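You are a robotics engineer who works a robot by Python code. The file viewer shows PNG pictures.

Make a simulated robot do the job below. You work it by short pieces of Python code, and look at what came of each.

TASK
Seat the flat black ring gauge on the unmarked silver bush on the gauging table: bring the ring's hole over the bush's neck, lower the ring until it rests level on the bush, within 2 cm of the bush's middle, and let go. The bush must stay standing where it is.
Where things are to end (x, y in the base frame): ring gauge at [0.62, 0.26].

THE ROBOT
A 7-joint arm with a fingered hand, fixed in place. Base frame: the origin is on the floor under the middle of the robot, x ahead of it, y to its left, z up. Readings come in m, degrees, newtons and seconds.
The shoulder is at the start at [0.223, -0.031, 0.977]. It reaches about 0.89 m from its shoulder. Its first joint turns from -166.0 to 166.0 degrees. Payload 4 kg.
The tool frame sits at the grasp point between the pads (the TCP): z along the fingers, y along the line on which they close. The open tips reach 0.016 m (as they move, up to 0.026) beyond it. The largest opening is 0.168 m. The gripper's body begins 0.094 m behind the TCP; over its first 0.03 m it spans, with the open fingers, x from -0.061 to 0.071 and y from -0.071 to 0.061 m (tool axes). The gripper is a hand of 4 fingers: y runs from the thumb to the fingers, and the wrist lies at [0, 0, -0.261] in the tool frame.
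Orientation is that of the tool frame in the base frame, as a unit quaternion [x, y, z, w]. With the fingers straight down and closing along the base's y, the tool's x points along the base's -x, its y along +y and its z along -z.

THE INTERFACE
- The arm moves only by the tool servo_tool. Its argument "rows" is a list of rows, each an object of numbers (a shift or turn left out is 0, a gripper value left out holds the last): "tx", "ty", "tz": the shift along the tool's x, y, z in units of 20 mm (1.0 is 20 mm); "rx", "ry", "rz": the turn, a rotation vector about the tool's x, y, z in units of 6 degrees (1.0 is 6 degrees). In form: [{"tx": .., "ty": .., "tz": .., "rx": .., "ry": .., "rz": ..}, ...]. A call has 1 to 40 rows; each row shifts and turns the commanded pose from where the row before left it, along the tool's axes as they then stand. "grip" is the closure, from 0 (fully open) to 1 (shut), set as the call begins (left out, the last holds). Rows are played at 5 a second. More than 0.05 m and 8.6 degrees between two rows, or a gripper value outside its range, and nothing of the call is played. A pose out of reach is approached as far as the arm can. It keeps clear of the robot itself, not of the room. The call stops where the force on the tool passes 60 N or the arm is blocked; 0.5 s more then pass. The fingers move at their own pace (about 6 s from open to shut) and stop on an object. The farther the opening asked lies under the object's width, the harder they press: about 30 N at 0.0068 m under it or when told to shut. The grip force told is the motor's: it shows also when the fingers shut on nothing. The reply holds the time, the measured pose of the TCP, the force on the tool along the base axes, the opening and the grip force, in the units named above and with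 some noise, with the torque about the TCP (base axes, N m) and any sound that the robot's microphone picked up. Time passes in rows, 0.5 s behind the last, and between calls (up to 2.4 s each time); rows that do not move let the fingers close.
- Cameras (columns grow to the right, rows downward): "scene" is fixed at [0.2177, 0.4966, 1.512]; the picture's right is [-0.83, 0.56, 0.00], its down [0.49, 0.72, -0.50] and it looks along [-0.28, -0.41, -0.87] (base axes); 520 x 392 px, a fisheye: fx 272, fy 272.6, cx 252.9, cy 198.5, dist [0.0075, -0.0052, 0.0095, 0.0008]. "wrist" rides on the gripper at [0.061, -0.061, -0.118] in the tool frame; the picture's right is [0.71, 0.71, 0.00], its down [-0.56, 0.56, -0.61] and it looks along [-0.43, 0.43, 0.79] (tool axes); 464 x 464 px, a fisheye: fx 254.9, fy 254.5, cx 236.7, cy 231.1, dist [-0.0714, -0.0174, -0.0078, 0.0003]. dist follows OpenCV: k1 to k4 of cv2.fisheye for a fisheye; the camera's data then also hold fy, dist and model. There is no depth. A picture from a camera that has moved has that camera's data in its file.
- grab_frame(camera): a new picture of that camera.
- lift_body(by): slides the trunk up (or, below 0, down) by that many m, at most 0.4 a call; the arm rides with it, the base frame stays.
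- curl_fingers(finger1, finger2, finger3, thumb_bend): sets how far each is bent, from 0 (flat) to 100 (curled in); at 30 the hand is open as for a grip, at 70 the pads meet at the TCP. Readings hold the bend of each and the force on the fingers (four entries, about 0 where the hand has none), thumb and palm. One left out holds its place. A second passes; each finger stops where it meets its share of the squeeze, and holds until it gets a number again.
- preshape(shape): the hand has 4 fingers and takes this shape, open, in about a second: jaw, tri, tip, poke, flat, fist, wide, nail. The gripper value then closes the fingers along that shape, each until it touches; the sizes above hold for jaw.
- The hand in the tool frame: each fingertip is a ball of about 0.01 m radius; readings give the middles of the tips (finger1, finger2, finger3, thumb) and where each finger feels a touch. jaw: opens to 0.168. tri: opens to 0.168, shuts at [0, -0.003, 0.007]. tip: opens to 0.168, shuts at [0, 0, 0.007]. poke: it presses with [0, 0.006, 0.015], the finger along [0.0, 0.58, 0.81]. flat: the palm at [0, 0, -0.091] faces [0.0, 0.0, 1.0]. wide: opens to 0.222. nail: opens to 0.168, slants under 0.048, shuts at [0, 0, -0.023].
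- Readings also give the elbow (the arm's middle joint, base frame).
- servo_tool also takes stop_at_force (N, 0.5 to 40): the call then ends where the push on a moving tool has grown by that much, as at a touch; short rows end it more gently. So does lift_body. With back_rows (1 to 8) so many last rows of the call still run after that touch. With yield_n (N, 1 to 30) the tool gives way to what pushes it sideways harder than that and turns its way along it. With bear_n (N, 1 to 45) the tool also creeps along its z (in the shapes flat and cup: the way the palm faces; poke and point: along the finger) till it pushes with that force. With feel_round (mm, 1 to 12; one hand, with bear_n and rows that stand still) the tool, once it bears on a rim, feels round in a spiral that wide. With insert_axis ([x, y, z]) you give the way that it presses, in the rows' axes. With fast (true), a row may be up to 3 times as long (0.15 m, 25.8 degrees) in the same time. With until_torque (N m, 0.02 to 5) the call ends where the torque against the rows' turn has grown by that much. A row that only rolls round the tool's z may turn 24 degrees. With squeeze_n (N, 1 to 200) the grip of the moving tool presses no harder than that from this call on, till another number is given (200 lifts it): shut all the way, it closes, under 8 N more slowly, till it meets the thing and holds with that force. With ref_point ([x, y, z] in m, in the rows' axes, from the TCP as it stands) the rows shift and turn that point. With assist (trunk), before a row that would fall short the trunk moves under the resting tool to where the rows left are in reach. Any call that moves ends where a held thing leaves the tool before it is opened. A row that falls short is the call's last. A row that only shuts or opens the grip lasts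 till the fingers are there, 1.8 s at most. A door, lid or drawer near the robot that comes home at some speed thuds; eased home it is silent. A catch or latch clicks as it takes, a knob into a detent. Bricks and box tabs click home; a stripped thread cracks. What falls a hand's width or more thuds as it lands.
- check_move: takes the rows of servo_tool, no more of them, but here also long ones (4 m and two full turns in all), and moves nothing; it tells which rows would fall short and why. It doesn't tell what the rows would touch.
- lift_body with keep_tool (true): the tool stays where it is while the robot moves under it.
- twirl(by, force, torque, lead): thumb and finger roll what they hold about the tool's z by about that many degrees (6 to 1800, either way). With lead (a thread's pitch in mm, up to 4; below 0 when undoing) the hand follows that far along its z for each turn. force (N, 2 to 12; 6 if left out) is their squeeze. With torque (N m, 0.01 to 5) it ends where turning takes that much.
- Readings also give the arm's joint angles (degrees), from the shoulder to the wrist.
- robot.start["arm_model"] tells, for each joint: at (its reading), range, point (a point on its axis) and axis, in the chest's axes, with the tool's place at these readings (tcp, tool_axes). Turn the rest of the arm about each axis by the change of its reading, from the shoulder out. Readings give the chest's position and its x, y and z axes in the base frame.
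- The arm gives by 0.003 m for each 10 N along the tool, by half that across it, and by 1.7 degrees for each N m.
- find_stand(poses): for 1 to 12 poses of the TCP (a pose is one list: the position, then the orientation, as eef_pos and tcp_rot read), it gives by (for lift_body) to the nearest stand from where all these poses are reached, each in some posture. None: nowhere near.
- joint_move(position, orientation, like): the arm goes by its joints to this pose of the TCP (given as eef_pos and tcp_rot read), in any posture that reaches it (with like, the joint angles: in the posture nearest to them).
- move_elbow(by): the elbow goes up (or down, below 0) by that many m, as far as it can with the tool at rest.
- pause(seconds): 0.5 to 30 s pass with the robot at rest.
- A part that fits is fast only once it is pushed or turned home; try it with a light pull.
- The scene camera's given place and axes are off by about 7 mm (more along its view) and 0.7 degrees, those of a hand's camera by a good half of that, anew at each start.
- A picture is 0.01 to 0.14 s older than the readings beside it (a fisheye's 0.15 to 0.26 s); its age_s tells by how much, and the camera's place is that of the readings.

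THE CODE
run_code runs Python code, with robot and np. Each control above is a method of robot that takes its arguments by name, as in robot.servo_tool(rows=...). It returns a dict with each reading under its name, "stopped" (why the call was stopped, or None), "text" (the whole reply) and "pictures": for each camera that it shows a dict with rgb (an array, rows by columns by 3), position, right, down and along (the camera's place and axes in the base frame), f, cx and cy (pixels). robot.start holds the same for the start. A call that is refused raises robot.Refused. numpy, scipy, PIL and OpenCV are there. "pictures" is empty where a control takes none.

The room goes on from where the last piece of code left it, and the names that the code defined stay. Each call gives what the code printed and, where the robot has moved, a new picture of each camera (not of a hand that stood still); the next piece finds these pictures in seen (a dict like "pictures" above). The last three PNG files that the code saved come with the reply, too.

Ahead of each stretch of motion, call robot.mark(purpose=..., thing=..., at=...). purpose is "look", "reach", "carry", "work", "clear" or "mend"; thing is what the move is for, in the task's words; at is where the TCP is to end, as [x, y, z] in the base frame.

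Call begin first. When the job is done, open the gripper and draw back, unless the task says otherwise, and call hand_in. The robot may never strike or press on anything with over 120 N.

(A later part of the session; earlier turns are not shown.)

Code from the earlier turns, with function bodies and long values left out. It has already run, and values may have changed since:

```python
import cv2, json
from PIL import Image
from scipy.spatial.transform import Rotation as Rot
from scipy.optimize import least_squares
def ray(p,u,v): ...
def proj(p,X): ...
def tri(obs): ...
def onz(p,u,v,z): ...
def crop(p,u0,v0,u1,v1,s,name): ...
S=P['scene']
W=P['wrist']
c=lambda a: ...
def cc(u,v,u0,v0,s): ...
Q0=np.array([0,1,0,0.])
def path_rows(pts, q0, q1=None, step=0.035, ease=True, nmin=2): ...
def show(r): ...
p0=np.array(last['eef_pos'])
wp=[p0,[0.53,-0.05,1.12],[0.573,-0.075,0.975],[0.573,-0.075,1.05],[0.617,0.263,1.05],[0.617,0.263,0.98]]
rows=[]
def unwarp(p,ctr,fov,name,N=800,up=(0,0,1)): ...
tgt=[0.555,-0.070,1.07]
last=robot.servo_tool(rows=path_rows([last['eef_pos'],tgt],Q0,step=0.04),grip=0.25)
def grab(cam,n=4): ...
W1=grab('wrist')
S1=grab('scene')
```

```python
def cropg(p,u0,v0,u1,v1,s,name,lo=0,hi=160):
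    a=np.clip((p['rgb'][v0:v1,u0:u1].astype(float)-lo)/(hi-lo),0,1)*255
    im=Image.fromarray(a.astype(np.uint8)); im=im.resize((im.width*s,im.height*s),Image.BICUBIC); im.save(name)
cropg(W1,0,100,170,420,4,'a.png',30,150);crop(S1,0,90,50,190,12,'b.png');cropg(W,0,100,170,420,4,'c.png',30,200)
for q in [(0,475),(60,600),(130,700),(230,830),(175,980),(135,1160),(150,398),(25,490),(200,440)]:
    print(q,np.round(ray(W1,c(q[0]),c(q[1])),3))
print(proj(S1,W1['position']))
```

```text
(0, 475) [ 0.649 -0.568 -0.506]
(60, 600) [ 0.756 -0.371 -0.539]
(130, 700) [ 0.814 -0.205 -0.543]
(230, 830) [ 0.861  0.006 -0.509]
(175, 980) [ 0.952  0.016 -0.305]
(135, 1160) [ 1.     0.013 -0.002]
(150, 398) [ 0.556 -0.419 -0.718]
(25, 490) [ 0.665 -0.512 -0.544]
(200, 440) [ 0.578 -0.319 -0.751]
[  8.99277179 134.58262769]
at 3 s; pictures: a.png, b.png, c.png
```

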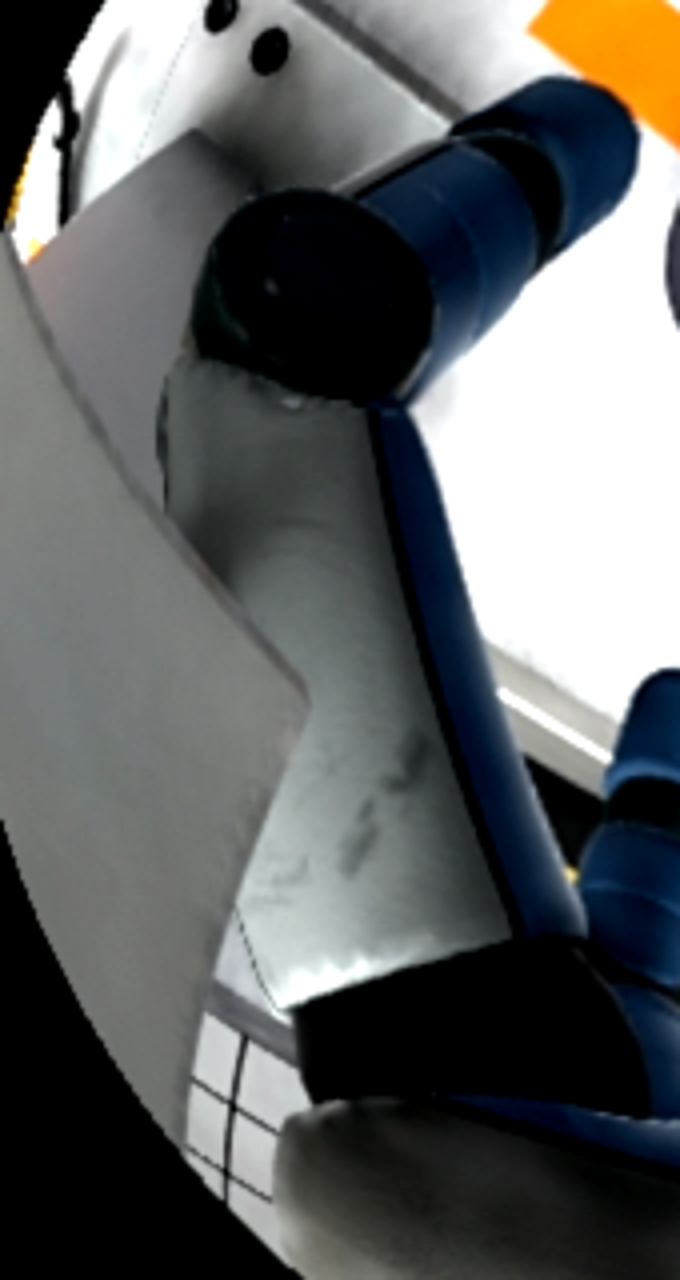

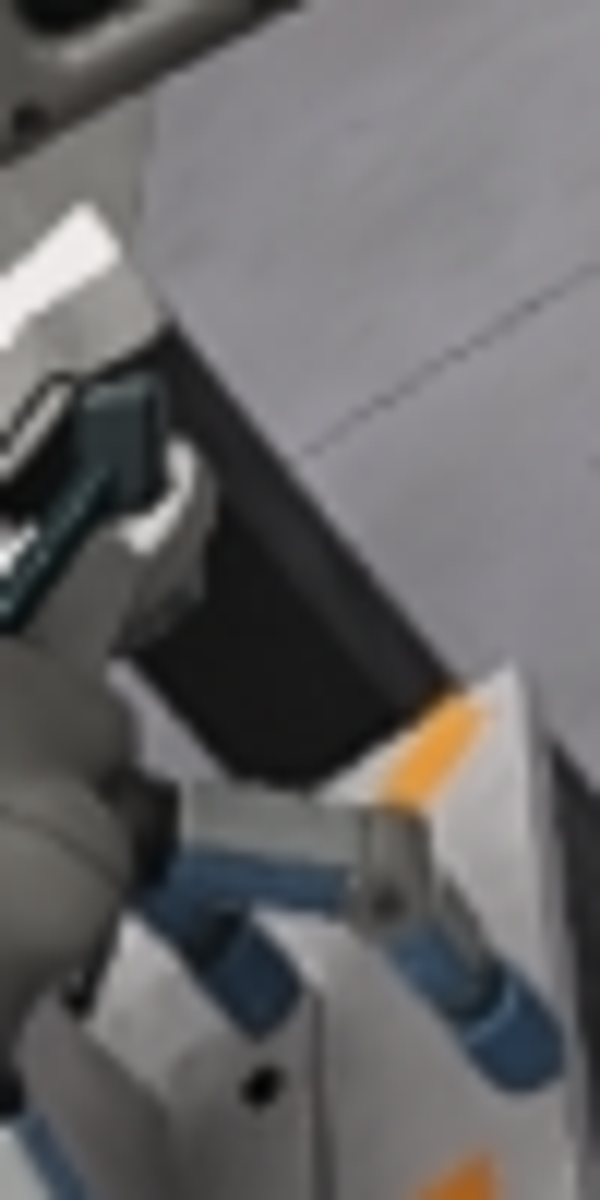

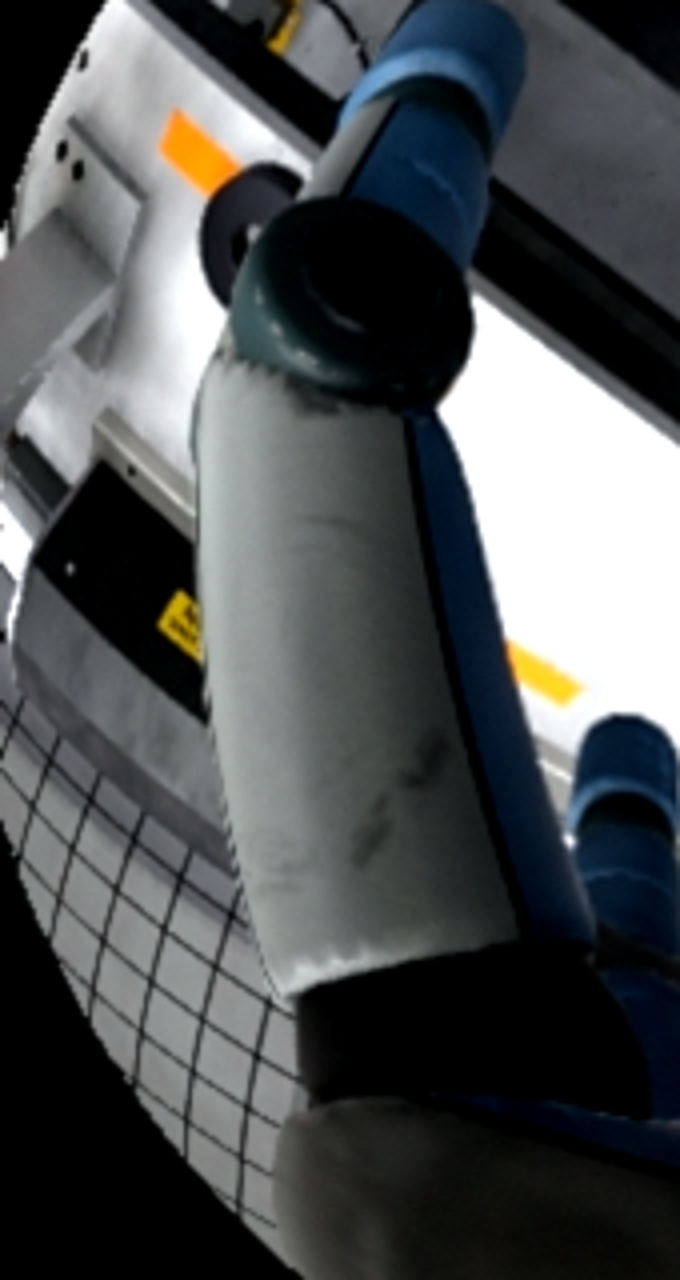

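```python
from PIL import ImageDraw
def ann(p,u0,v0,u1,v1,s,lines=(),pts=(),gain=1):
    a=np.clip(p['rgb'][v0:v1,u0:u1].astype(float)*gain,0,255).astype(np.uint8)
    im=Image.fromarray(a); im=im.resize((im.width*s,im.height*s),Image.LANCZOS); d=ImageDraw.Draw(im)
    f=lambda X:(proj(p,X)-[u0,v0]+.5)*s-.5
    for L,col in lines: d.line([tuple(q) for q in f(np.array(L))],fill=col,width=1)
    for X,col in pts:
        q=f(np.array(X)); d.ellipse([q[0]-3,q[1]-3,q[0]+3,q[1]+3],outline=col)
    return im
def hcat(ims,name):
    o=Image.new('RGB',(sum(i.width for i in ims),max(i.height for i in ims)));x=0
    for i in ims:o.paste(i,(x,0));x+=i.width
    o.save(name)
pts=[]
for q,col in [((230,830),'red'),((0,475),'lime'),((135,1160),'yellow')]:
    d=ray(W1,c(q[0]),c(q[1]))
    for t in (0,0.02,0.04,0.06,0.08): pts.append((W1['position']+t*d,col))
hcat([ann(S,0,90,36,220,10),ann(S1,0,90,36,220,10),ann(S1,0,90,36,220,10,pts=pts)],'a.png')
# table features in three views
for n,o in [('tape c1',[(W1,*cc(200,76,120,75,7)),(W,*cc(265,225,0,90,6)),(S1,*cc(287,742,0,80,7))]),
            ('tape c2',[(W1,*cc(79,231,120,75,7)),(W,*cc(238,283,0,90,6)),(S1,*cc(240,768,0,80,7))]),
            ('hole',[(W1,c(1033),c(894)),(W,c(546),c(760)),(S,c(168),c(942))]),
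            ('hole2',[(W1,c(215),c(180)),(W,*cc(125,150,0,90,6)),(S,*cc(234,460,0,100,7))]),
            ('bolt',[(W1,c(203),c(338)),(W,*cc(117,316,0,90,6)),(S1,*cc(153,704,0,80,7))]),
            ('post foot',[(W1,c(150),c(398)),(W,*cc(90,372,0,90,6))])]:
    print(n,tri(o),tri(o[:2]))
```

```text
tape c1 (array([ 0.55922801, -0.18241614,  0.9509139 ]), [array([ 2. , -0.6]), array([ 0.3, -1.7]), array([-1.3,  0.6])]) (array([ 0.56206851, -0.18253037,  0.9506346 ]), [array([0.2, 1.5]), array([-0.1, -0.7])])
tape c2 (array([ 0.58569309, -0.18255136,  0.95363745]), [array([ 2.1, -2.4]), array([ 0.1, -0.7]), array([-1.2,  0.6])]) (array([ 0.59017782, -0.18377067,  0.95039749]), [array([-0. , -0.2]), array([0. , 0.1])])
hole (array([0.5956944 , 0.22830555, 0.95491093]), [array([ 0.7, -0.1]), array([-0.8, -0.1]), array([0.1, 0.4])]) (array([0.59755389, 0.23116841, 0.95218909]), [array([ 0. , -0.2]), array([-0. ,  0.2])])
hole2 (array([ 0.5825636 , -0.30133481,  0.95036612]), [array([ 1.6, -1. ]), array([ 0.5, -1.3]), array([-1.3,  0.3])]) (array([ 0.58402747, -0.30020523,  0.95277806]), [array([0.3, 0.5]), array([-0.1, -0.2])])
bolt (array([ 0.62647159, -0.24464864,  0.96805336]), [array([ 2.6, -1.9]), array([ 0.1, -1.1]), array([-1.5,  0.3])]) (array([ 0.63439685, -0.24932046,  0.96224231]), [array([0.1, 0.7]), array([-0. , -0.3])])
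post foot (array([ 0.68122964, -0.27026172,  0.94956276]), [array([0.1, 0.8]), array([-0. , -0.4])]) (array([ 0.68122964, -0.27026172,  0.94956276]), [array([0.1, 0.8]), array([-0. , -0.4])])
at 3 s; pictures: a.png
```

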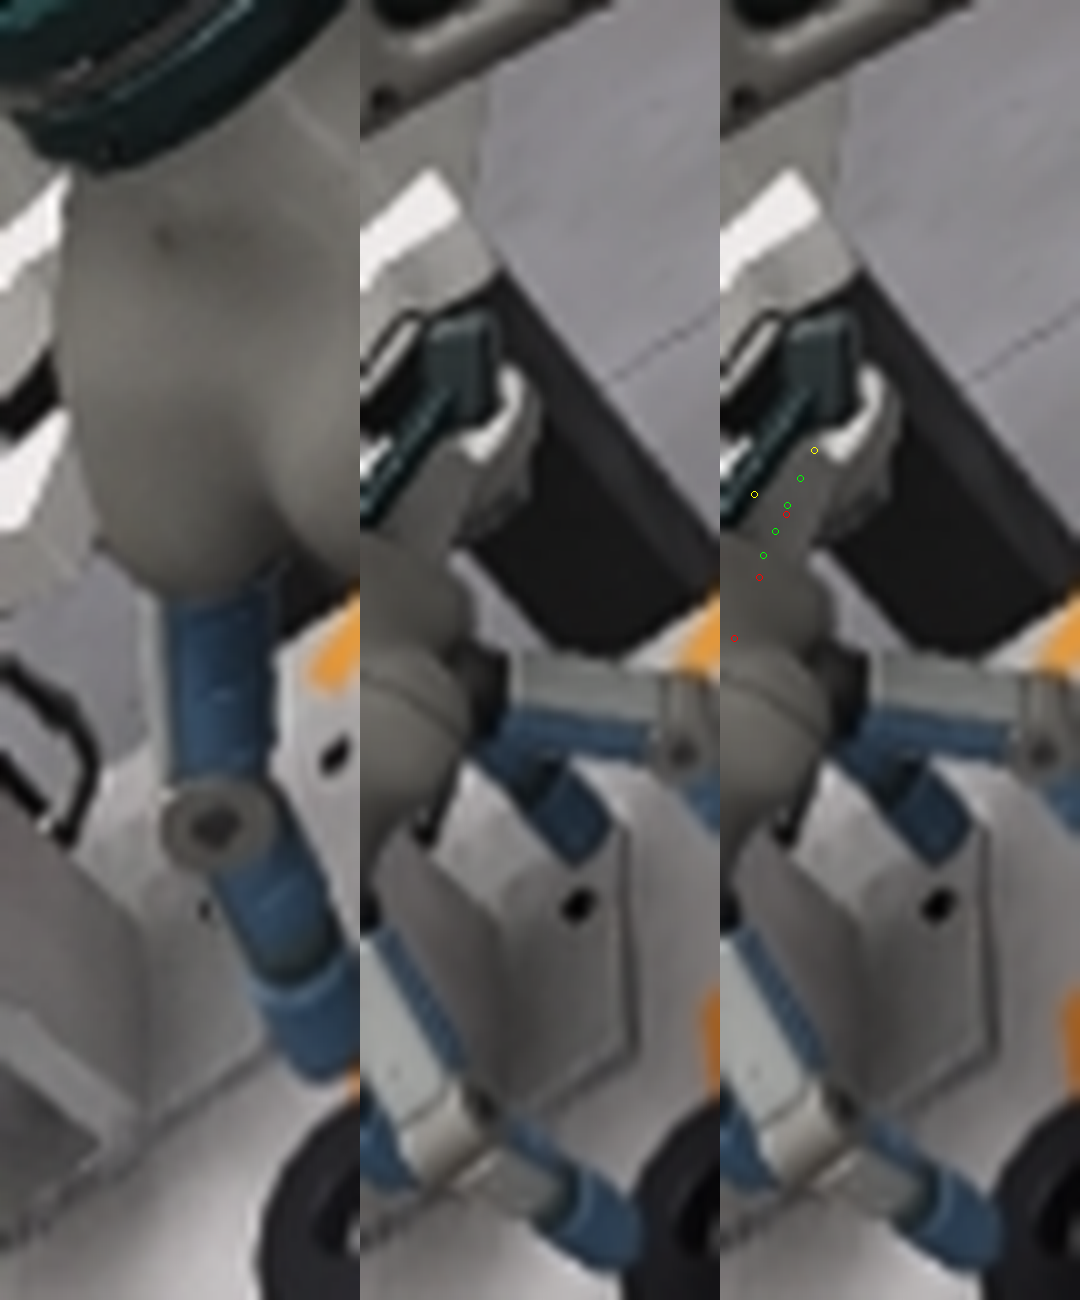

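```python
from scipy.ndimage import map_coordinates
def gray(p): return p['rgb'].astype(float).mean(2)
def edges(p,ctr,r0,r1,angs,sign=1,ch=None):
    g=gray(p) if ch is None else p['rgb'][...,ch].astype(float);out=[]
    for a in np.radians(angs):
        r=np.arange(r0,r1,0.1);u=ctr[0]+r*np.cos(a);v=ctr[1]+r*np.sin(a)
        f=map_coordinates(g,[v,u],order=3);d=sign*np.gradient(f);i=np.argmax(d)
        w=np.clip(d[max(0,i-12):i+13]-0.3*d[i],0,None);rr=(w*r[max(0,i-12):i+13]).sum()/w.sum()
        out.append((ctr[0]+rr*np.cos(a),ctr[1]+rr*np.sin(a)))
    return np.array(out)
def fitc(p,E,z):
    X=np.array([onz(p,u,v,z)[:2] for u,v in E])
    r=least_squares(lambda q:np.linalg.norm(X-q[:2],axis=1)-q[2],[*X.mean(0),0.03],loss='soft_l1',f_scale=0.0003)
    return np.round(r.x,4),np.round(r.fun.std(),5)
Et=edges(W1,(209,166),35,48,np.arange(5,180,5));Eb=edges(W1,(209,166),37,48,np.arange(262,330,4))
Ht=edges(W1,(209,166),8,16,np.arange(215,330,6),-1);Hb=edges(W1,(209,166),8,16,np.arange(25,170,6),-1)
zt=0.951
def res(q):
    x,y,R,r,h=q;o=[]
    for E,z,rad in ((Et,zt+h,R),(Eb,zt,R),(Ht,zt+h,r),(Hb,zt,r)):
        X=np.array([onz(W1,u,v,z)[:2] for u,v in E]);o+=list(np.linalg.norm(X-[x,y],axis=1)-rad)
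    return np.array(o)
r=least_squares(res,[0.575,-0.075,0.043,0.016,0.016],loss='soft_l1',f_scale=0.0003);print(r.x,r.fun.std())
print('pedestal foot',onz(S1,53,160,0),onz(S1,66,151,0))
for y in (-0.15,-0.23,-0.3,-0.7):
    for q in ((14,117),(17,131),(11,138)):
        d=ray(S1,*q);print(y,q,np.round(S1['position']+d*(y-S1['position'][1])/d[1],3))
unwarp(W1,W1['position']+[0.9,-0.1,-0.45],80,'a.png')
hcat([ann(S,0,115,26,165,20,gain=1.5),ann(S1,0,115,26,165,20,gain=1.5)],'b.png')
crop(S,0,30,140,220,6,'c.png')
```

```text
[ 0.58409631 -0.08016541  0.04232726  0.01511919  0.01471745] 0.00018244565895815182
pedestal foot [ 0.95642875 -1.53692685  0.        ] [ 0.80940524 -1.54611794  0.        ]
-0.15 (14, 117) [ 0.463 -0.15   1.213]
-0.15 (17, 131) [ 0.48  -0.15   1.175]
-0.15 (11, 138) [ 0.505 -0.15   1.168]
-0.23 (14, 117) [ 0.493 -0.23   1.176]
-0.23 (17, 131) [ 0.512 -0.23   1.133]
-0.23 (11, 138) [ 0.54  -0.23   1.126]
-0.3 (14, 117) [ 0.52  -0.3    1.143]
-0.3 (17, 131) [ 0.54  -0.3    1.097]
-0.3 (11, 138) [ 0.572 -0.3    1.088]
-0.7 (14, 117) [ 0.671 -0.7    0.958]
-0.7 (17, 131) [ 0.702 -0.7    0.888]
-0.7 (11, 138) [ 0.749 -0.7    0.876]
at 3 s; pictures: a.png, b.png, c.png
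```

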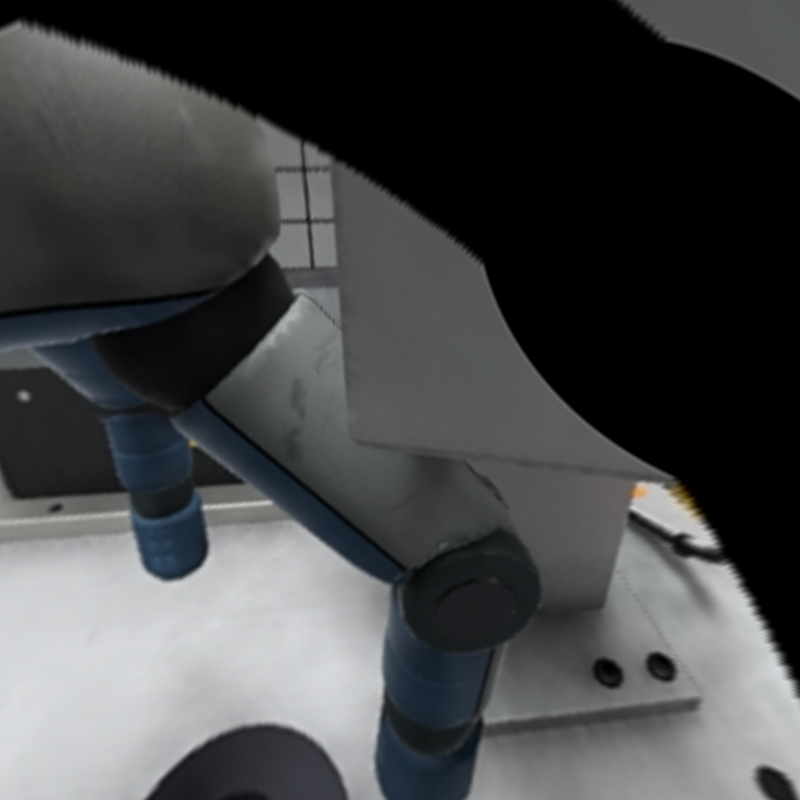

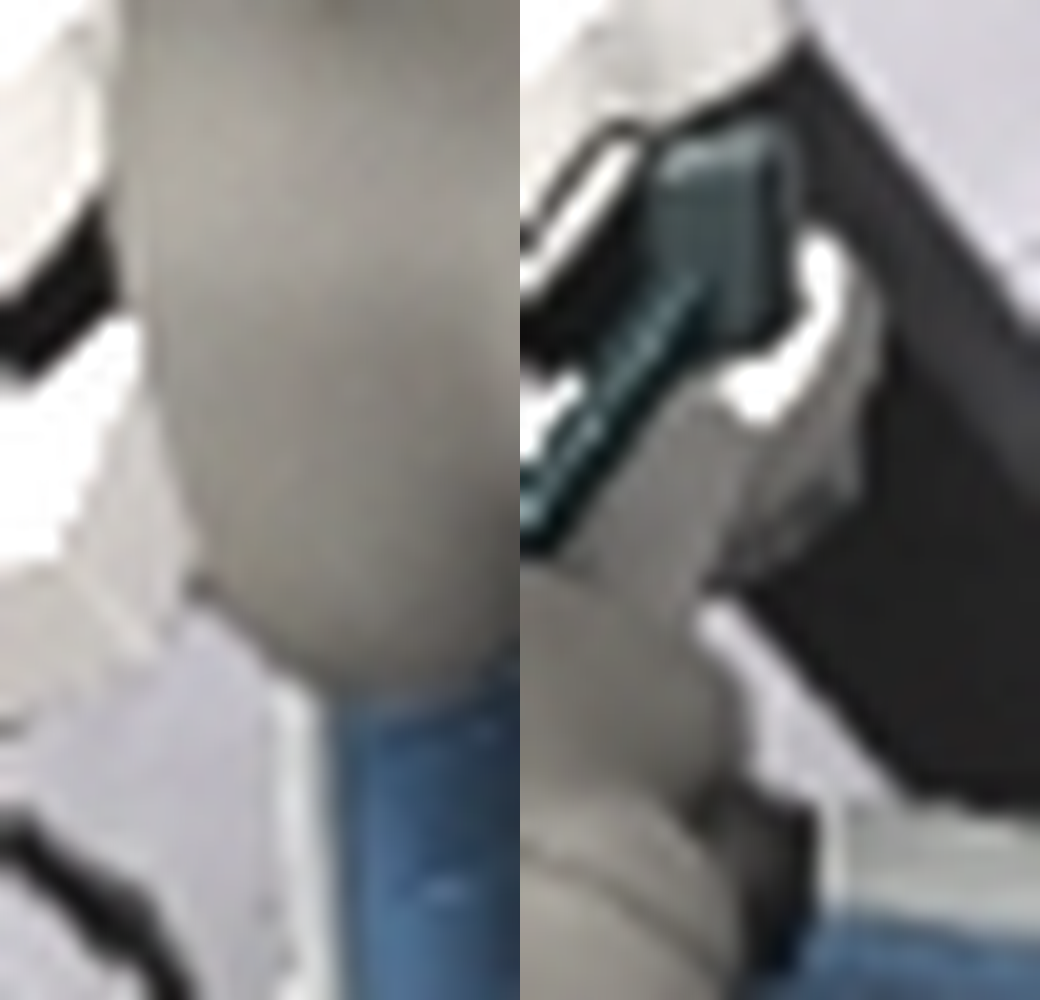

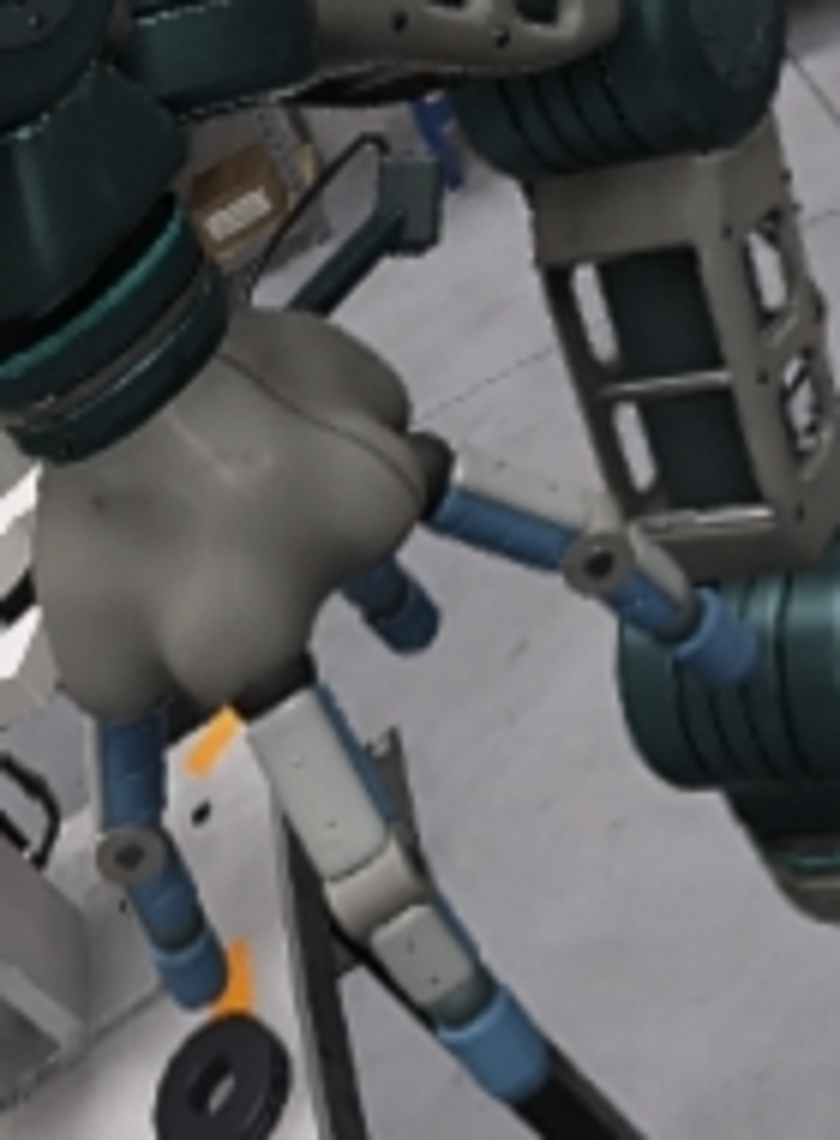

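```python
print('corner',tri([(W1,c(230),c(830)),(S,7.3-1.4,147.5+0.5)]))
def circ(cn,r,ax=(0,0,1),n=60):
    ax=np.array(ax,float);ax/=np.linalg.norm(ax);a=np.cross(ax,[0.3,0.9,0.1]);a/=np.linalg.norm(a);b=np.cross(ax,a)
    t=np.linspace(0,2*np.pi,n);return np.array(cn)+r*(np.cos(t)[:,None]*a+np.sin(t)[:,None]*b)
T=np.array([0.331,0.1225,1.209]);ax6=np.array([-0.8198,0.5726,0])
L=[(circ(T+[0,0,h],r),col) for h,r,col in [(0.11,0.056,'red'),(0.145,0.045,'orange'),(0.17,0.033,'yellow'),(0.19,0.033,'lime'),(0.22,0.035,'cyan')]]
L+=[(circ(T+[0,0,0.261]+s*ax6,0.04,ax6),'magenta') for s in (-0.04,0.04)]
ax5=np.array([0.2436,0.3487,-0.905]);J5=np.array([0.2922,0.0674,0.3813+1.0565])
L+=[(circ(J5+s*ax5,0.04,ax5),'white') for s in (-0.04,0.04)]
tips=[(T+[a,b,-0.007],'red') for a,b in ((0.094,0),(-0.094,0),(0,0.094),(0,-0.094))]
ann(S,0,0,150,225,6,L,tips,gain=1.8).save('a.png')
ann(S1,0,0,120,160,7,gain=1.3).save('b.png')
```

```text
corner (array([ 0.52624891, -0.12983551,  1.16719452]), [array([ 13.3, -15.7]), array([-1.1, -0.5])])
at 3 s; pictures: a.png, b.png
```

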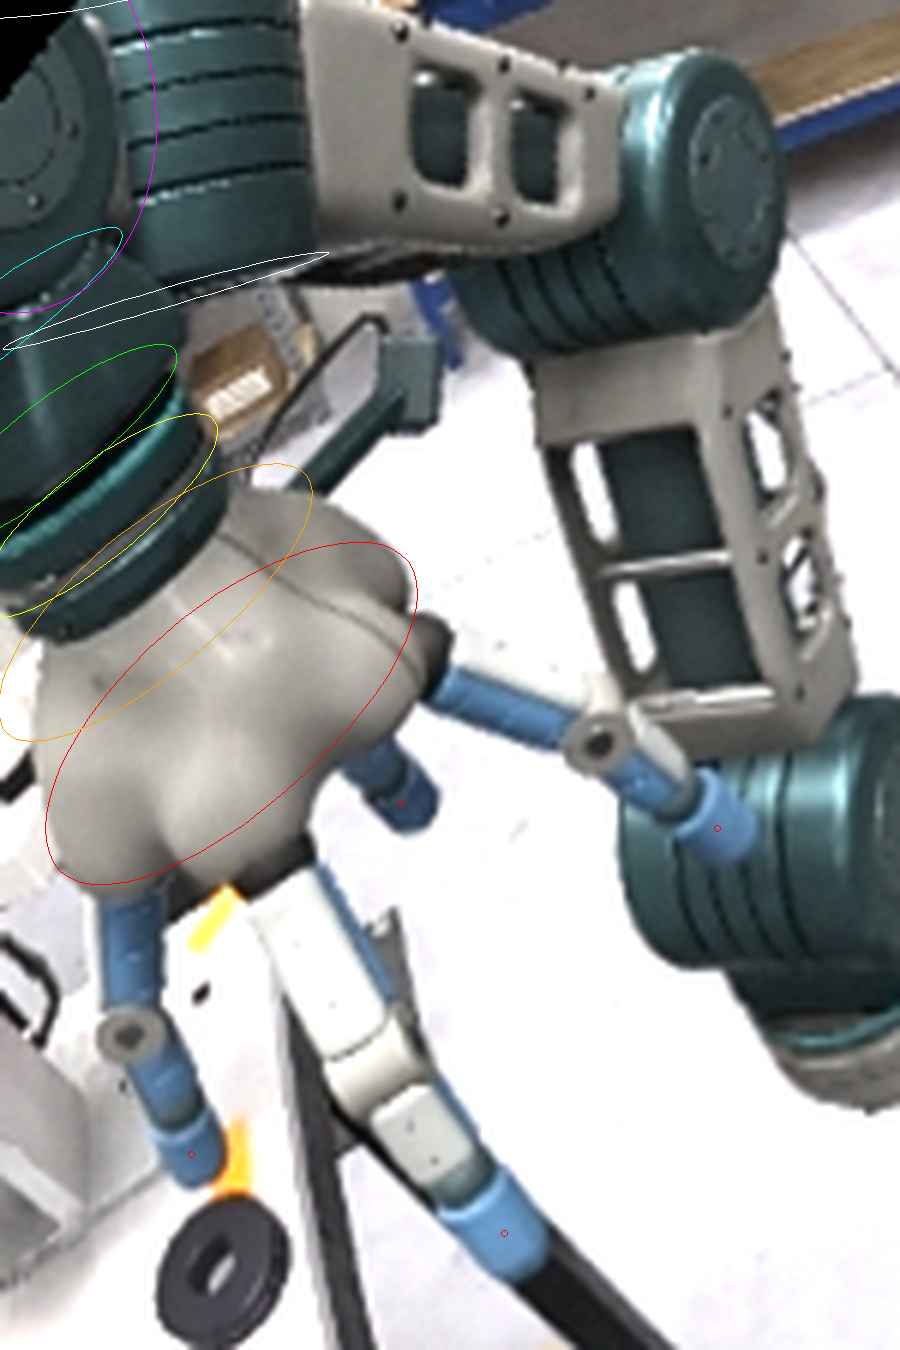

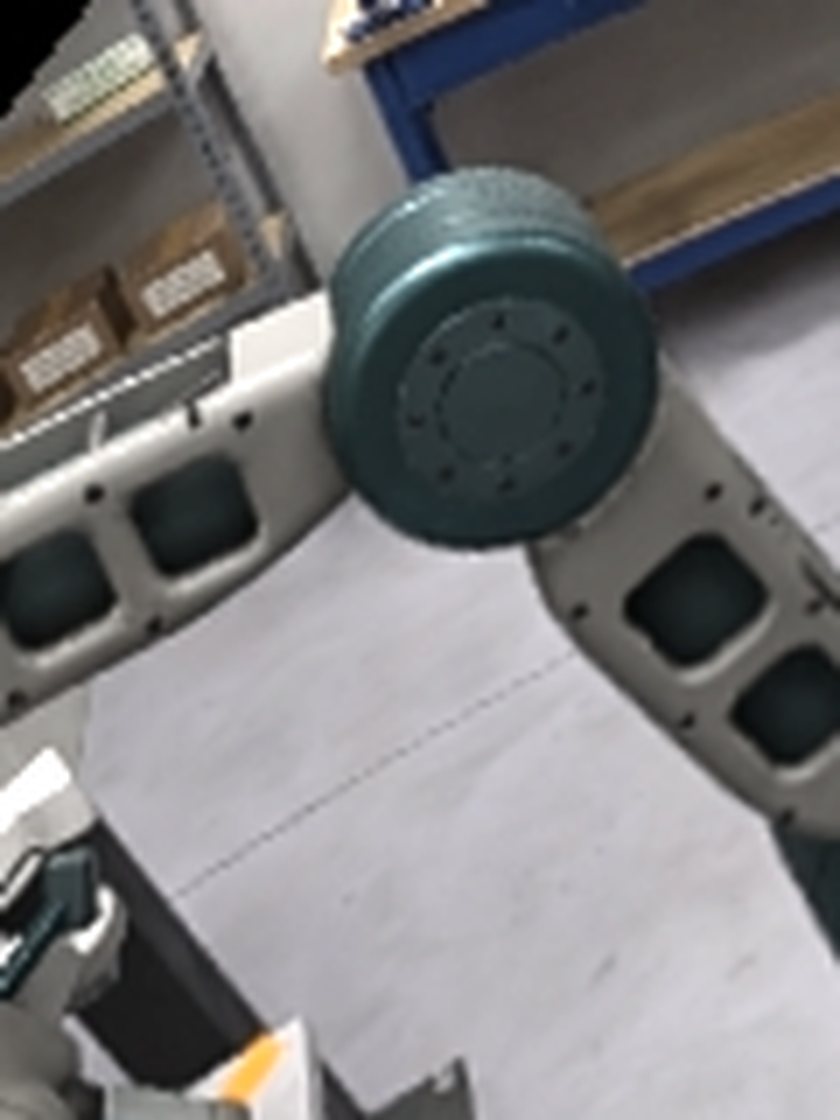

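```python
from math import comb
def bez(C,n=60):
    C=np.array(C,float);m=len(C)-1;t=np.linspace(0,1,n)[:,None]
    return sum(comb(m,i)*t**i*(1-t)**(m-i)*C[i] for i in range(m+1))
Q1=(Rot.from_euler('z',-45,degrees=True)*Rot.from_quat(Q0)).as_quat()
cmd=np.array([0.5555,-0.0696,1.0698])
tgt=np.array([0.582,-0.068,1.0])
rows=path_rows(bez([cmd,[0.555,-0.055,1.06],[0.575,-0.056,1.025],tgt]),Q0,Q1,step=0.02)
print(robot.check_move(rows=rows)['text'])
robot.mark(purpose='reach',thing='ring gauge',at=tgt.tolist())
last=robot.servo_tool(rows=rows,stop_at_force=8);cmd=tgt
show(last)
W2=grab('wrist');crop(W2,0,0,464,464,3,'a.png')
S2=grab('scene');ann(S2,0,20,120,250,5,gain=1.3).save('b.png')
```

```text
every row is in reach
fingertips at the last pose, as now bent (base frame): [[0.53, -0.016, 0.993], [0.633, -0.016, 0.993], [0.633, -0.119, 0.993], [0.53, -0.119, 0.993]]
stopped None
time_s 6.8
eef_pos [0.5805, -0.0678, 1.0007]
tcp_rot [0.382, 0.924, 0.0, -0.001]
force [-0.7, -0.7, -0.4]
wrist_torque [0.01, 0.03, 0.03]
grip_width 0.1263
finger_force 0.0
bend [40.0, 40.0, 40.0, 40.0]
finger forces [0.0, 0.0, 0.0, 0.1, 0.0, 0.0]
fingertips [[0.0735, 0.0001, 0.007], [-0.0003, 0.073, 0.0074], [-0.073, 0.0004, 0.0077], [-0.0001, -0.0726, 0.0077]]
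joint angles [30.3, -32.6, 12.8, 93.0, -0.5, 74.3, -42.4]
elbow [0.2955, -0.0784, 1.307]
at 7 s; pictures: scene, wrist, a.png, b.png
```

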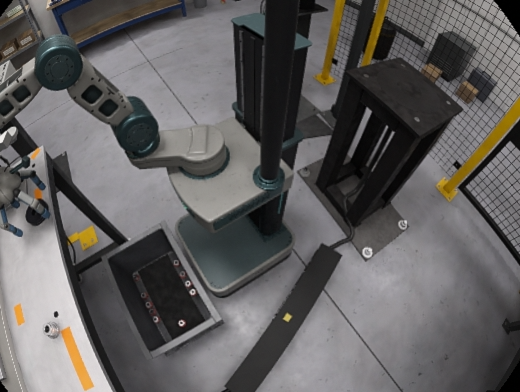

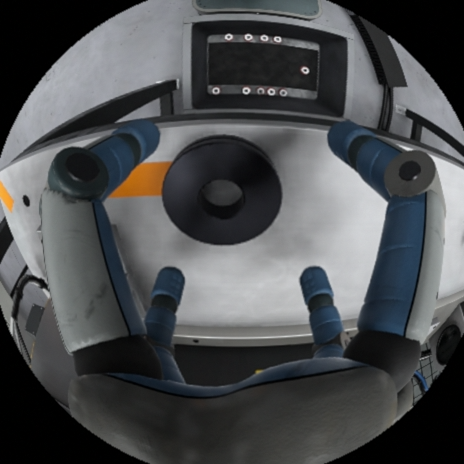

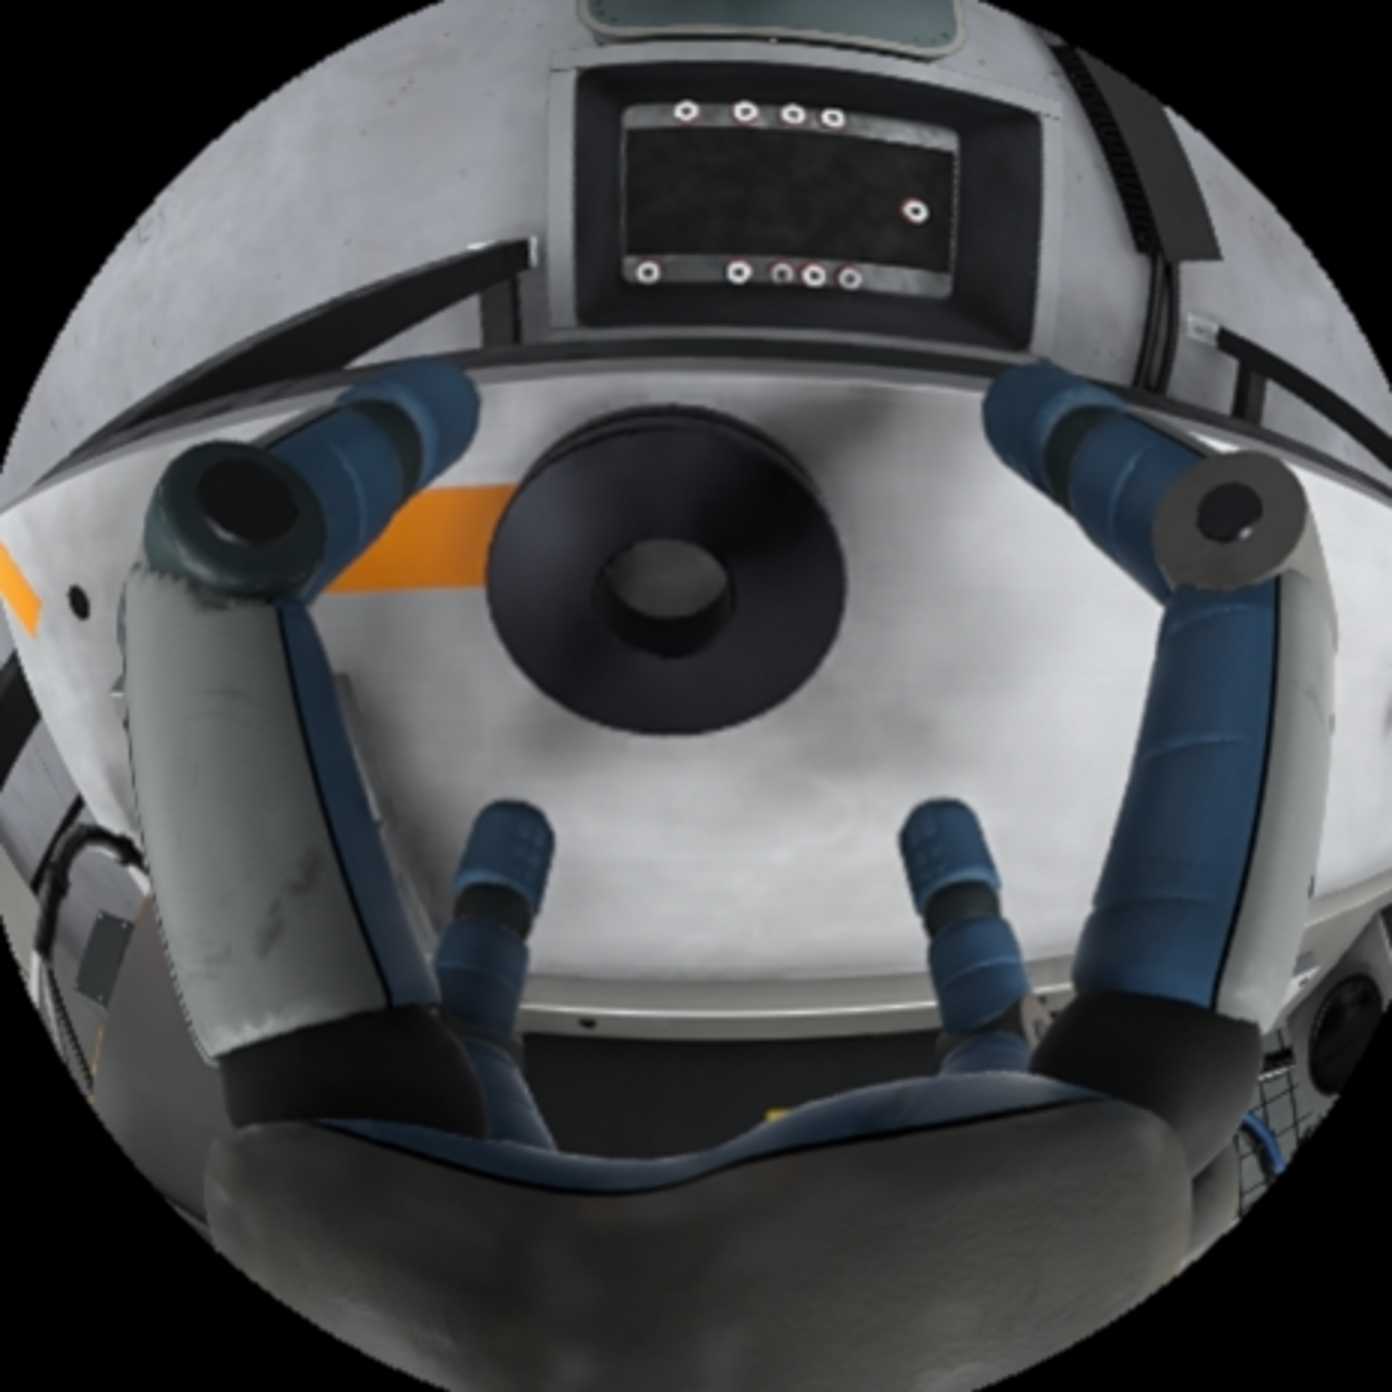

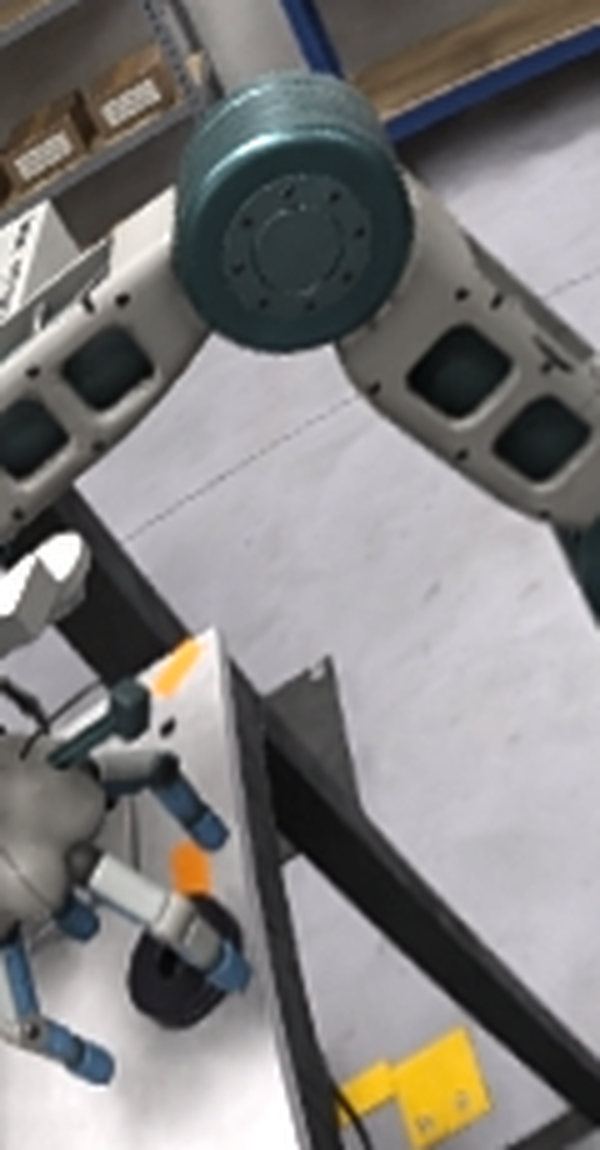

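```python
def cen(p,u,v,r=4,dark=True):
    g=gray(p)
    for _ in range(4):
        U,V=np.meshgrid(np.arange(-r,r+.01,.25),np.arange(-r,r+.01,.25));m=np.hypot(U,V)<=r
        f=map_coordinates(g,[v+V,u+U],order=1)
        if dark: f=-f
        lo,hi=f[m].min(),f[m].max();w=np.clip(f-(lo+0.45*(hi-lo)),0,None)*m
        u+=(w*U).sum()/w.sum();v+=(w*V).sum()/w.sum()
    return u,v
def ringcen(p,u,v,R):
    g=gray(p);t=np.linspace(0,2*np.pi,24,endpoint=False);best=None
    for du in np.arange(-1,1.01,.1):
        for dv in np.arange(-1,1.01,.1):
            s=map_coordinates(g,[v+dv+R*np.sin(t),u+du+R*np.cos(t)],order=1).mean()-map_coordinates(g,[v+dv+.7*np.sin(t),u+du+.7*np.cos(t)],order=1).mean()
            if best is None or s>best[0]:best=(s,u+du,v+dv)
    return best[1:]
C=lambda q:(c(q[0]),c(q[1]))
V={'W':W,'W1':W1,'W2':W2,'S':S}
F={}
binW=[(608,171),(643,197),(671,220),(695,240),(686,340),(482,262),(560,321),(599,355)]
binW1=[(796,153),(834,188),(865,217),(890,242),(874,350),(643,239),(733,316),(778,358)]
binW2=[(686,111),(745,111),(793,114),(833,118),(915,211),(648,272),(782,274),(850,278)]
binS=[(529,789),(547,821),(564,851),(578,876),(544,969),None,(445,915),(466,958)]
for i in range(8):
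    F[f'bin{i}']={'W':ringcen(W,*C(binW[i]),2.3),'W1':ringcen(W1,*C(binW1[i]),2.7),'W2':ringcen(W2,*C(binW2[i]),2.8)}
    if binS[i]:F[f'bin{i}']['S']=ringcen(S,*C(binS[i]),2.1)
F['t_hole']={'W':cen(W,*C((546,760)),5),'W1':cen(W1,*C((1033,894)),6),'S':cen(S,*C((168,942)),5)}
F['t_hole2']={'W1':cen(W1,*C((215,180)),7),'W2':cen(W2,*C((79,602)),7),'S':cen(S,*cc(234,460,0,100,7),3),'W':cc(125,150,0,90,6)}
F['t_c1']={'W1':cc(200,76,120,75,7),'W':cc(265,225,0,90,6),'S':cc(287,742,0,80,7)}
F['t_c2']={'W1':cc(79,231,120,75,7),'W':cc(238,283,0,90,6),'S':cc(240,768,0,80,7)}
F['t_B']={'W':C((597,795)),'S':C((184,994)),'W1':C((1058,921))}
F['t_A']={'W':C((618,773)),'S':C((207,980))}
F['t_C']={'W':C((766,871)),'S':C((281,1160))}
F['t_2']={'W':C((438,815)),'S':C((73,968)),'W1':C((852,965))}
F['t_3']={'W':C((424,829)),'S':C((56,977)),'W1':C((817,984))}
F['yel']={'W':cen(W,*C((1011,291)),6,False),'W1':cen(W1,*C((1187,332)),6,False),'S':cen(S,*C((862,951)),6,False)}
def corr(p,e):
    M=np.stack([p['right'],p['down'],p['along']],1);M2=M@Rot.from_rotvec(e[3:]).as_matrix();q=dict(p)
    q['position']=p['position']+M@e[:3];q['right'],q['down'],q['along']=M2.T;return q
def rays(p,E):
    E=np.asarray(E,float);x=(E[:,0]-p['cx'])/p['f'];y=(E[:,1]-p['cy'])/p['fy'];td=np.hypot(x,y);k=p['dist'];t=td.copy()
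    for _ in range(8): t-=(t*(1+k[0]*t**2+k[1]*t**4+k[2]*t**6+k[3]*t**8)-td)/(1+3*k[0]*t**2+5*k[1]*t**4+7*k[2]*t**6+9*k[3]*t**8)
    s=np.sin(t)/td;return np.outer(x*s,p['right'])+np.outer(y*s,p['down'])+np.outer(np.cos(t),p['along'])
def cres(p,E,cn,rad):
    d=rays(p,E);t=(cn[2]-p['position'][2])/d[:,2];X=p['position']+d*t[:,None]
    return (np.linalg.norm(X[:,:2]-cn[:2],axis=1)-rad)/t*255
RE={'W1':(Et,Eb,Ht,Hb),'W2':(edges(W2,(222,192),48,66,np.arange(5,176,5)),edges(W2,(222,192),54,62,np.arange(235,305,4)),edges(W2,(222,193),10,20,np.arange(220,325,6),-1),edges(W2,(222,193),10,20,np.arange(35,145,6),-1))}
names=list(F);X0=np.array([tri([(V[k],*uv) for k,uv in F[n].items()])[0] for n in names])
def ba(q):
    ew,es=q[:6],q[6:12];x,y,R,r,h,zt=q[12:18];X=q[18:].reshape(-1,3)
    Vc={k:corr(p,es if k=='S' else ew) for k,p in V.items()}
    o=[ew[:3]/0.003,ew[3:]/0.006,es[:3]/0.006,es[3:]/0.01]
    for n,Xi in zip(names,X):
        for k,uv in F[n].items(): o.append((proj(Vc[k],Xi)-uv)/0.35)
        if n.startswith('t_'):o.append([(Xi[2]-zt)/0.0005])
    for k,(a,b,cH,d) in RE.items():
        for E,z,rad in ((a,zt+h,R),(b,zt,R),(cH,zt+h,r),(d,zt,r)):o.append(cres(Vc[k],E,np.array([x,y,z]),rad)/0.7)
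    return np.concatenate(o)
sol=least_squares(ba,np.r_[np.zeros(12),0.584,-0.08,0.0423,0.015,0.015,0.951,X0.ravel()],loss='soft_l1',x_scale=0.003)
sd=np.sqrt(np.diag(np.linalg.inv(sol.jac.T@sol.jac)))
np.set_printoptions(suppress=True,precision=4,linewidth=150)
print(sol.x[:18]);print(sd[:18]);print(sol.fun.std(),np.abs(sol.fun).max())
ew=sol.x[:6];es=sol.x[6:12];x,y,R,r,h,zt=sol.x[12:18]
W2c=corr(W2,ew);Rt=Rot.from_quat(Q1)
print('tcp from cam',W2['position']-Rt.apply([0.061,-0.061,-0.118]),W2['position'],W2['along'],W2['right'])
L=[(circ([x,y,z],rad),col) for z,col in ((zt,'red'),(zt+h,'lime')) for rad in (R,r)]
for t in last['fingertips']:
    X=np.array(last['eef_pos'])+Rt.apply(t);L.append((circ(X,0.01,X-W2c['position']),'yellow'))
ann(W2c,90,100,390,330,4,L,gain=1.5).save('a.png')
```

```text
[ 0.0009 -0.      0.0026 -0.0134 -0.0057  0.0038  0.0084 -0.0038 -0.0122 -0.0059 -0.0049 -0.0073  0.5855 -0.0782  0.0414  0.0154  0.0165  0.9541]
[0.0004 0.0022 0.0029 0.0011 0.0021 0.0016 0.0022 0.0033 0.0035 0.0021 0.0018 0.0031 0.0003 0.0002 0.0002 0.0001 0.0005 0.0036]
0.611132297539216 3.2169938430722924
tcp from cam [ 0.5801 -0.0678  1.0021] [ 0.4938 -0.0678  1.1201] [ 0.614   0.0021 -0.7893] [-0.0011  1.      0.0017]
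at 7 s; pictures: a.png
```

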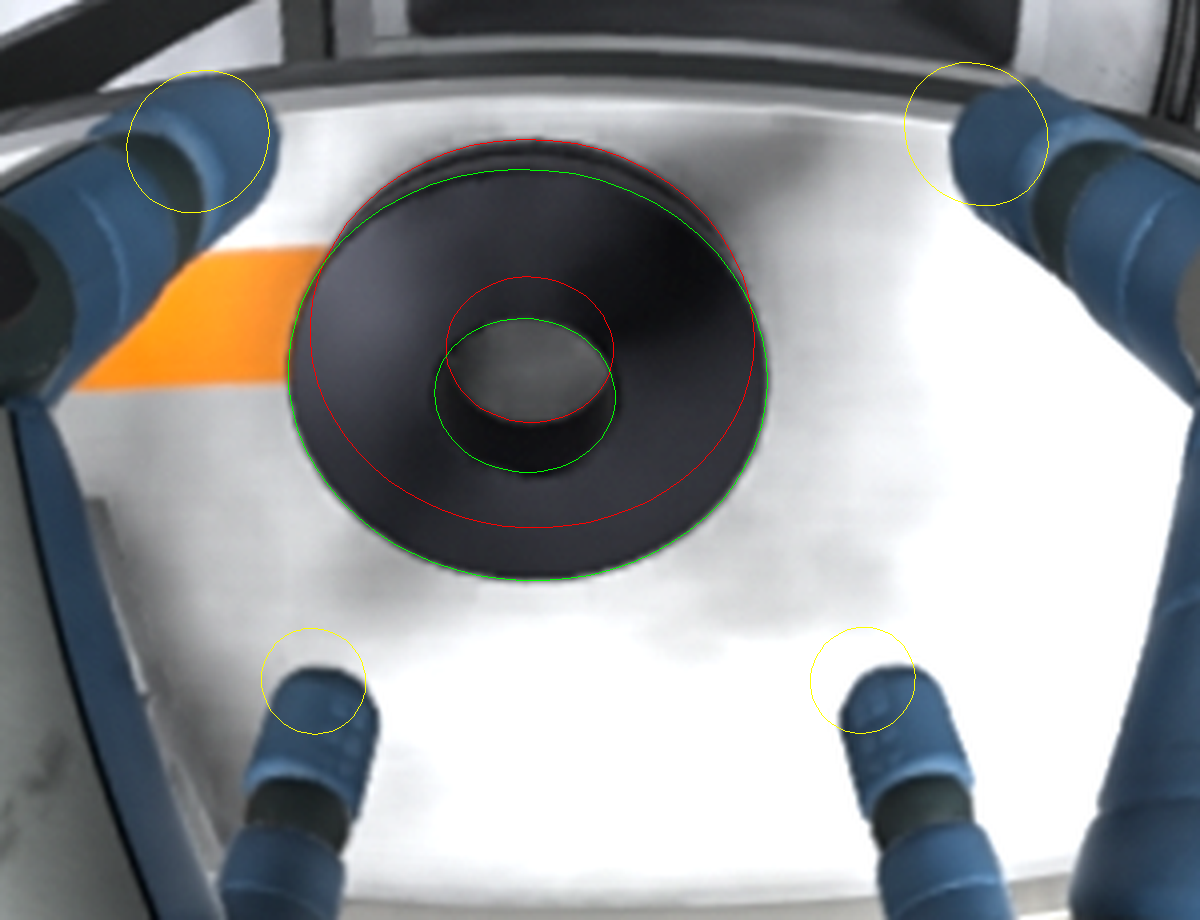

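```python
Mt=Rot.from_quat(Q0).inv().as_matrix()@np.stack([[-.70711,.70711,0],[.558,.558,.6142],[.4343,.4343,-.7891]],1)
u_,_,vt=np.linalg.svd(Mt);Mt=u_@vt
camt=np.array([0.0609,-0.0609,-0.1185])
def setpose(p,eefs,quat):
    # blend the camera's own pose with the TCP readings
    Rq=Rot.from_quat(quat);M=np.stack([p['right'],p['down'],p['along']],1);u_,_,vt=np.linalg.svd(M+Rq.as_matrix()@Mt);M=u_@vt
    q=dict(p);q['right'],q['down'],q['along']=M.T
    q['position']=np.mean([p['position']]+[np.array(e)+Rq.apply(camt) for e in eefs],0);return q
V={'W':setpose(W,[[0.331,0.1221,1.2092],[0.331,0.123,1.2088]],Q0),'W1':setpose(W1,[[0.5556,-0.0693,1.0695]]*2,Q0),'W2':setpose(W2,[[0.5805,-0.0678,1.0007]]*2,Q1),'S':S}
Tcam=dict(W);Tcam['position']=camt;Tcam['right'],Tcam['down'],Tcam['along']=Mt.T
Z=lambda u,v:cc(u,v,90,100,4)
TE={0:edges(W2,Z(1010,150),9,22,np.arange(110,200,8),1,0),1:edges(W2,Z(895,718),8,20,np.arange(170,330,10),1,0),2:edges(W2,Z(325,718),8,20,np.arange(210,370,10),1,0),3:edges(W2,Z(215,145),9,24,np.arange(-15,50,8),1,0)}
TD={0:np.array([1,0,0.]),1:np.array([0,1,0.]),2:np.array([-1,0,0.]),3:np.array([0,-1,0.])}
wk=['W','W1','W2']
def ba2(q):
    ew,es=q[:6],q[6:12];x,y,R,r,h,zt=q[12:18];dr,dz,rho,rth=q[18:22];N=q[22:40].reshape(3,6);X=q[40:].reshape(-1,3)
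    Vc={k:corr(V[k],ew+N[i]) for i,k in enumerate(wk)};Vc['S']=corr(S,es)
    o=[ew[:3]/0.003,ew[3:]/0.006,es[:3]/0.006,es[3:]/0.01,(N[:,:3]/0.0006).ravel(),(N[:,3:]/0.002).ravel(),[dr/0.002,dz/0.002,(rho-0.0095)/0.001,(rth-0.01)/0.0015]]
    for n,Xi in zip(names,X):
        for k,uv in F[n].items(): o.append((proj(Vc[k],Xi)-uv)/0.35)
        if n.startswith('t_'):o.append([(Xi[2]-zt)/0.0005])
    for k,(a,b,cH,d) in RE.items():
        for E,z,rad in ((a,zt+h,R),(b,zt,R),(cH,zt+h,r),(d,zt,r)):o.append(cres(Vc[k],E,np.array([x,y,z]),rad)/0.7)
    Tc=corr(Tcam,ew)
    for i,E in TE.items():
        D=TD[i]*(0.073+dr)+[0,0,0.0073+dz]-Tc['position'];o.append((np.linalg.norm(np.cross(rays(Tc,E),D),axis=1)-(rth if i==3 else rho))/0.001)
    return np.concatenate(o)
sol2=least_squares(ba2,np.r_[sol.x[:18],0,0,0.01,0.01,np.zeros(18),sol.x[18:]],loss='soft_l1',x_scale=0.003)
sd=np.sqrt(np.diag(np.linalg.inv(sol2.jac.T@sol2.jac)))
print(sol2.x[:22]);print(sd[:22]);print(sol2.x[22:40].reshape(3,6));print(sol2.fun.std(),np.abs(sol2.fun).max())
ew=sol2.x[:6];es=sol2.x[6:12];x,y,R,r,h,zt=sol2.x[12:18]
Tc=corr(Tcam,ew);Tc['rgb']=W2['rgb']
ann(Tc,90,100,390,330,4,[(circ(t,0.01,np.array(t)-Tc['position']),'yellow') for t in last['fingertips']],gain=1.5).save('a.png')
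ann(corr(S2,es),0,100,60,200,12,gain=1.2).save('b.png')
```

```text
[-0.0031 -0.004   0.0073 -0.0099 -0.003   0.0027 -0.0001 -0.0004 -0.0015 -0.0013 -0.0036 -0.0081  0.5855 -0.0812  0.041   0.0151  0.0158  0.9484
  0.0001 -0.0021  0.0102  0.0105]
[0.0007 0.0019 0.0031 0.0034 0.0032 0.0025 0.0028 0.0036 0.0034 0.0037 0.0025 0.004  0.0017 0.0009 0.0003 0.0002 0.0005 0.0038 0.0012 0.003  0.0005
 0.0006]
[[-0.0001  0.     -0.     -0.0009 -0.0021  0.0011]
 [ 0.0008 -0.0003 -0.0006  0.0007  0.0005  0.0021]
 [ 0.0001  0.0004  0.0014 -0.0009  0.004  -0.0051]]
0.4710468105838726 2.546290258980207
at 7 s; pictures: a.png, b.png
```

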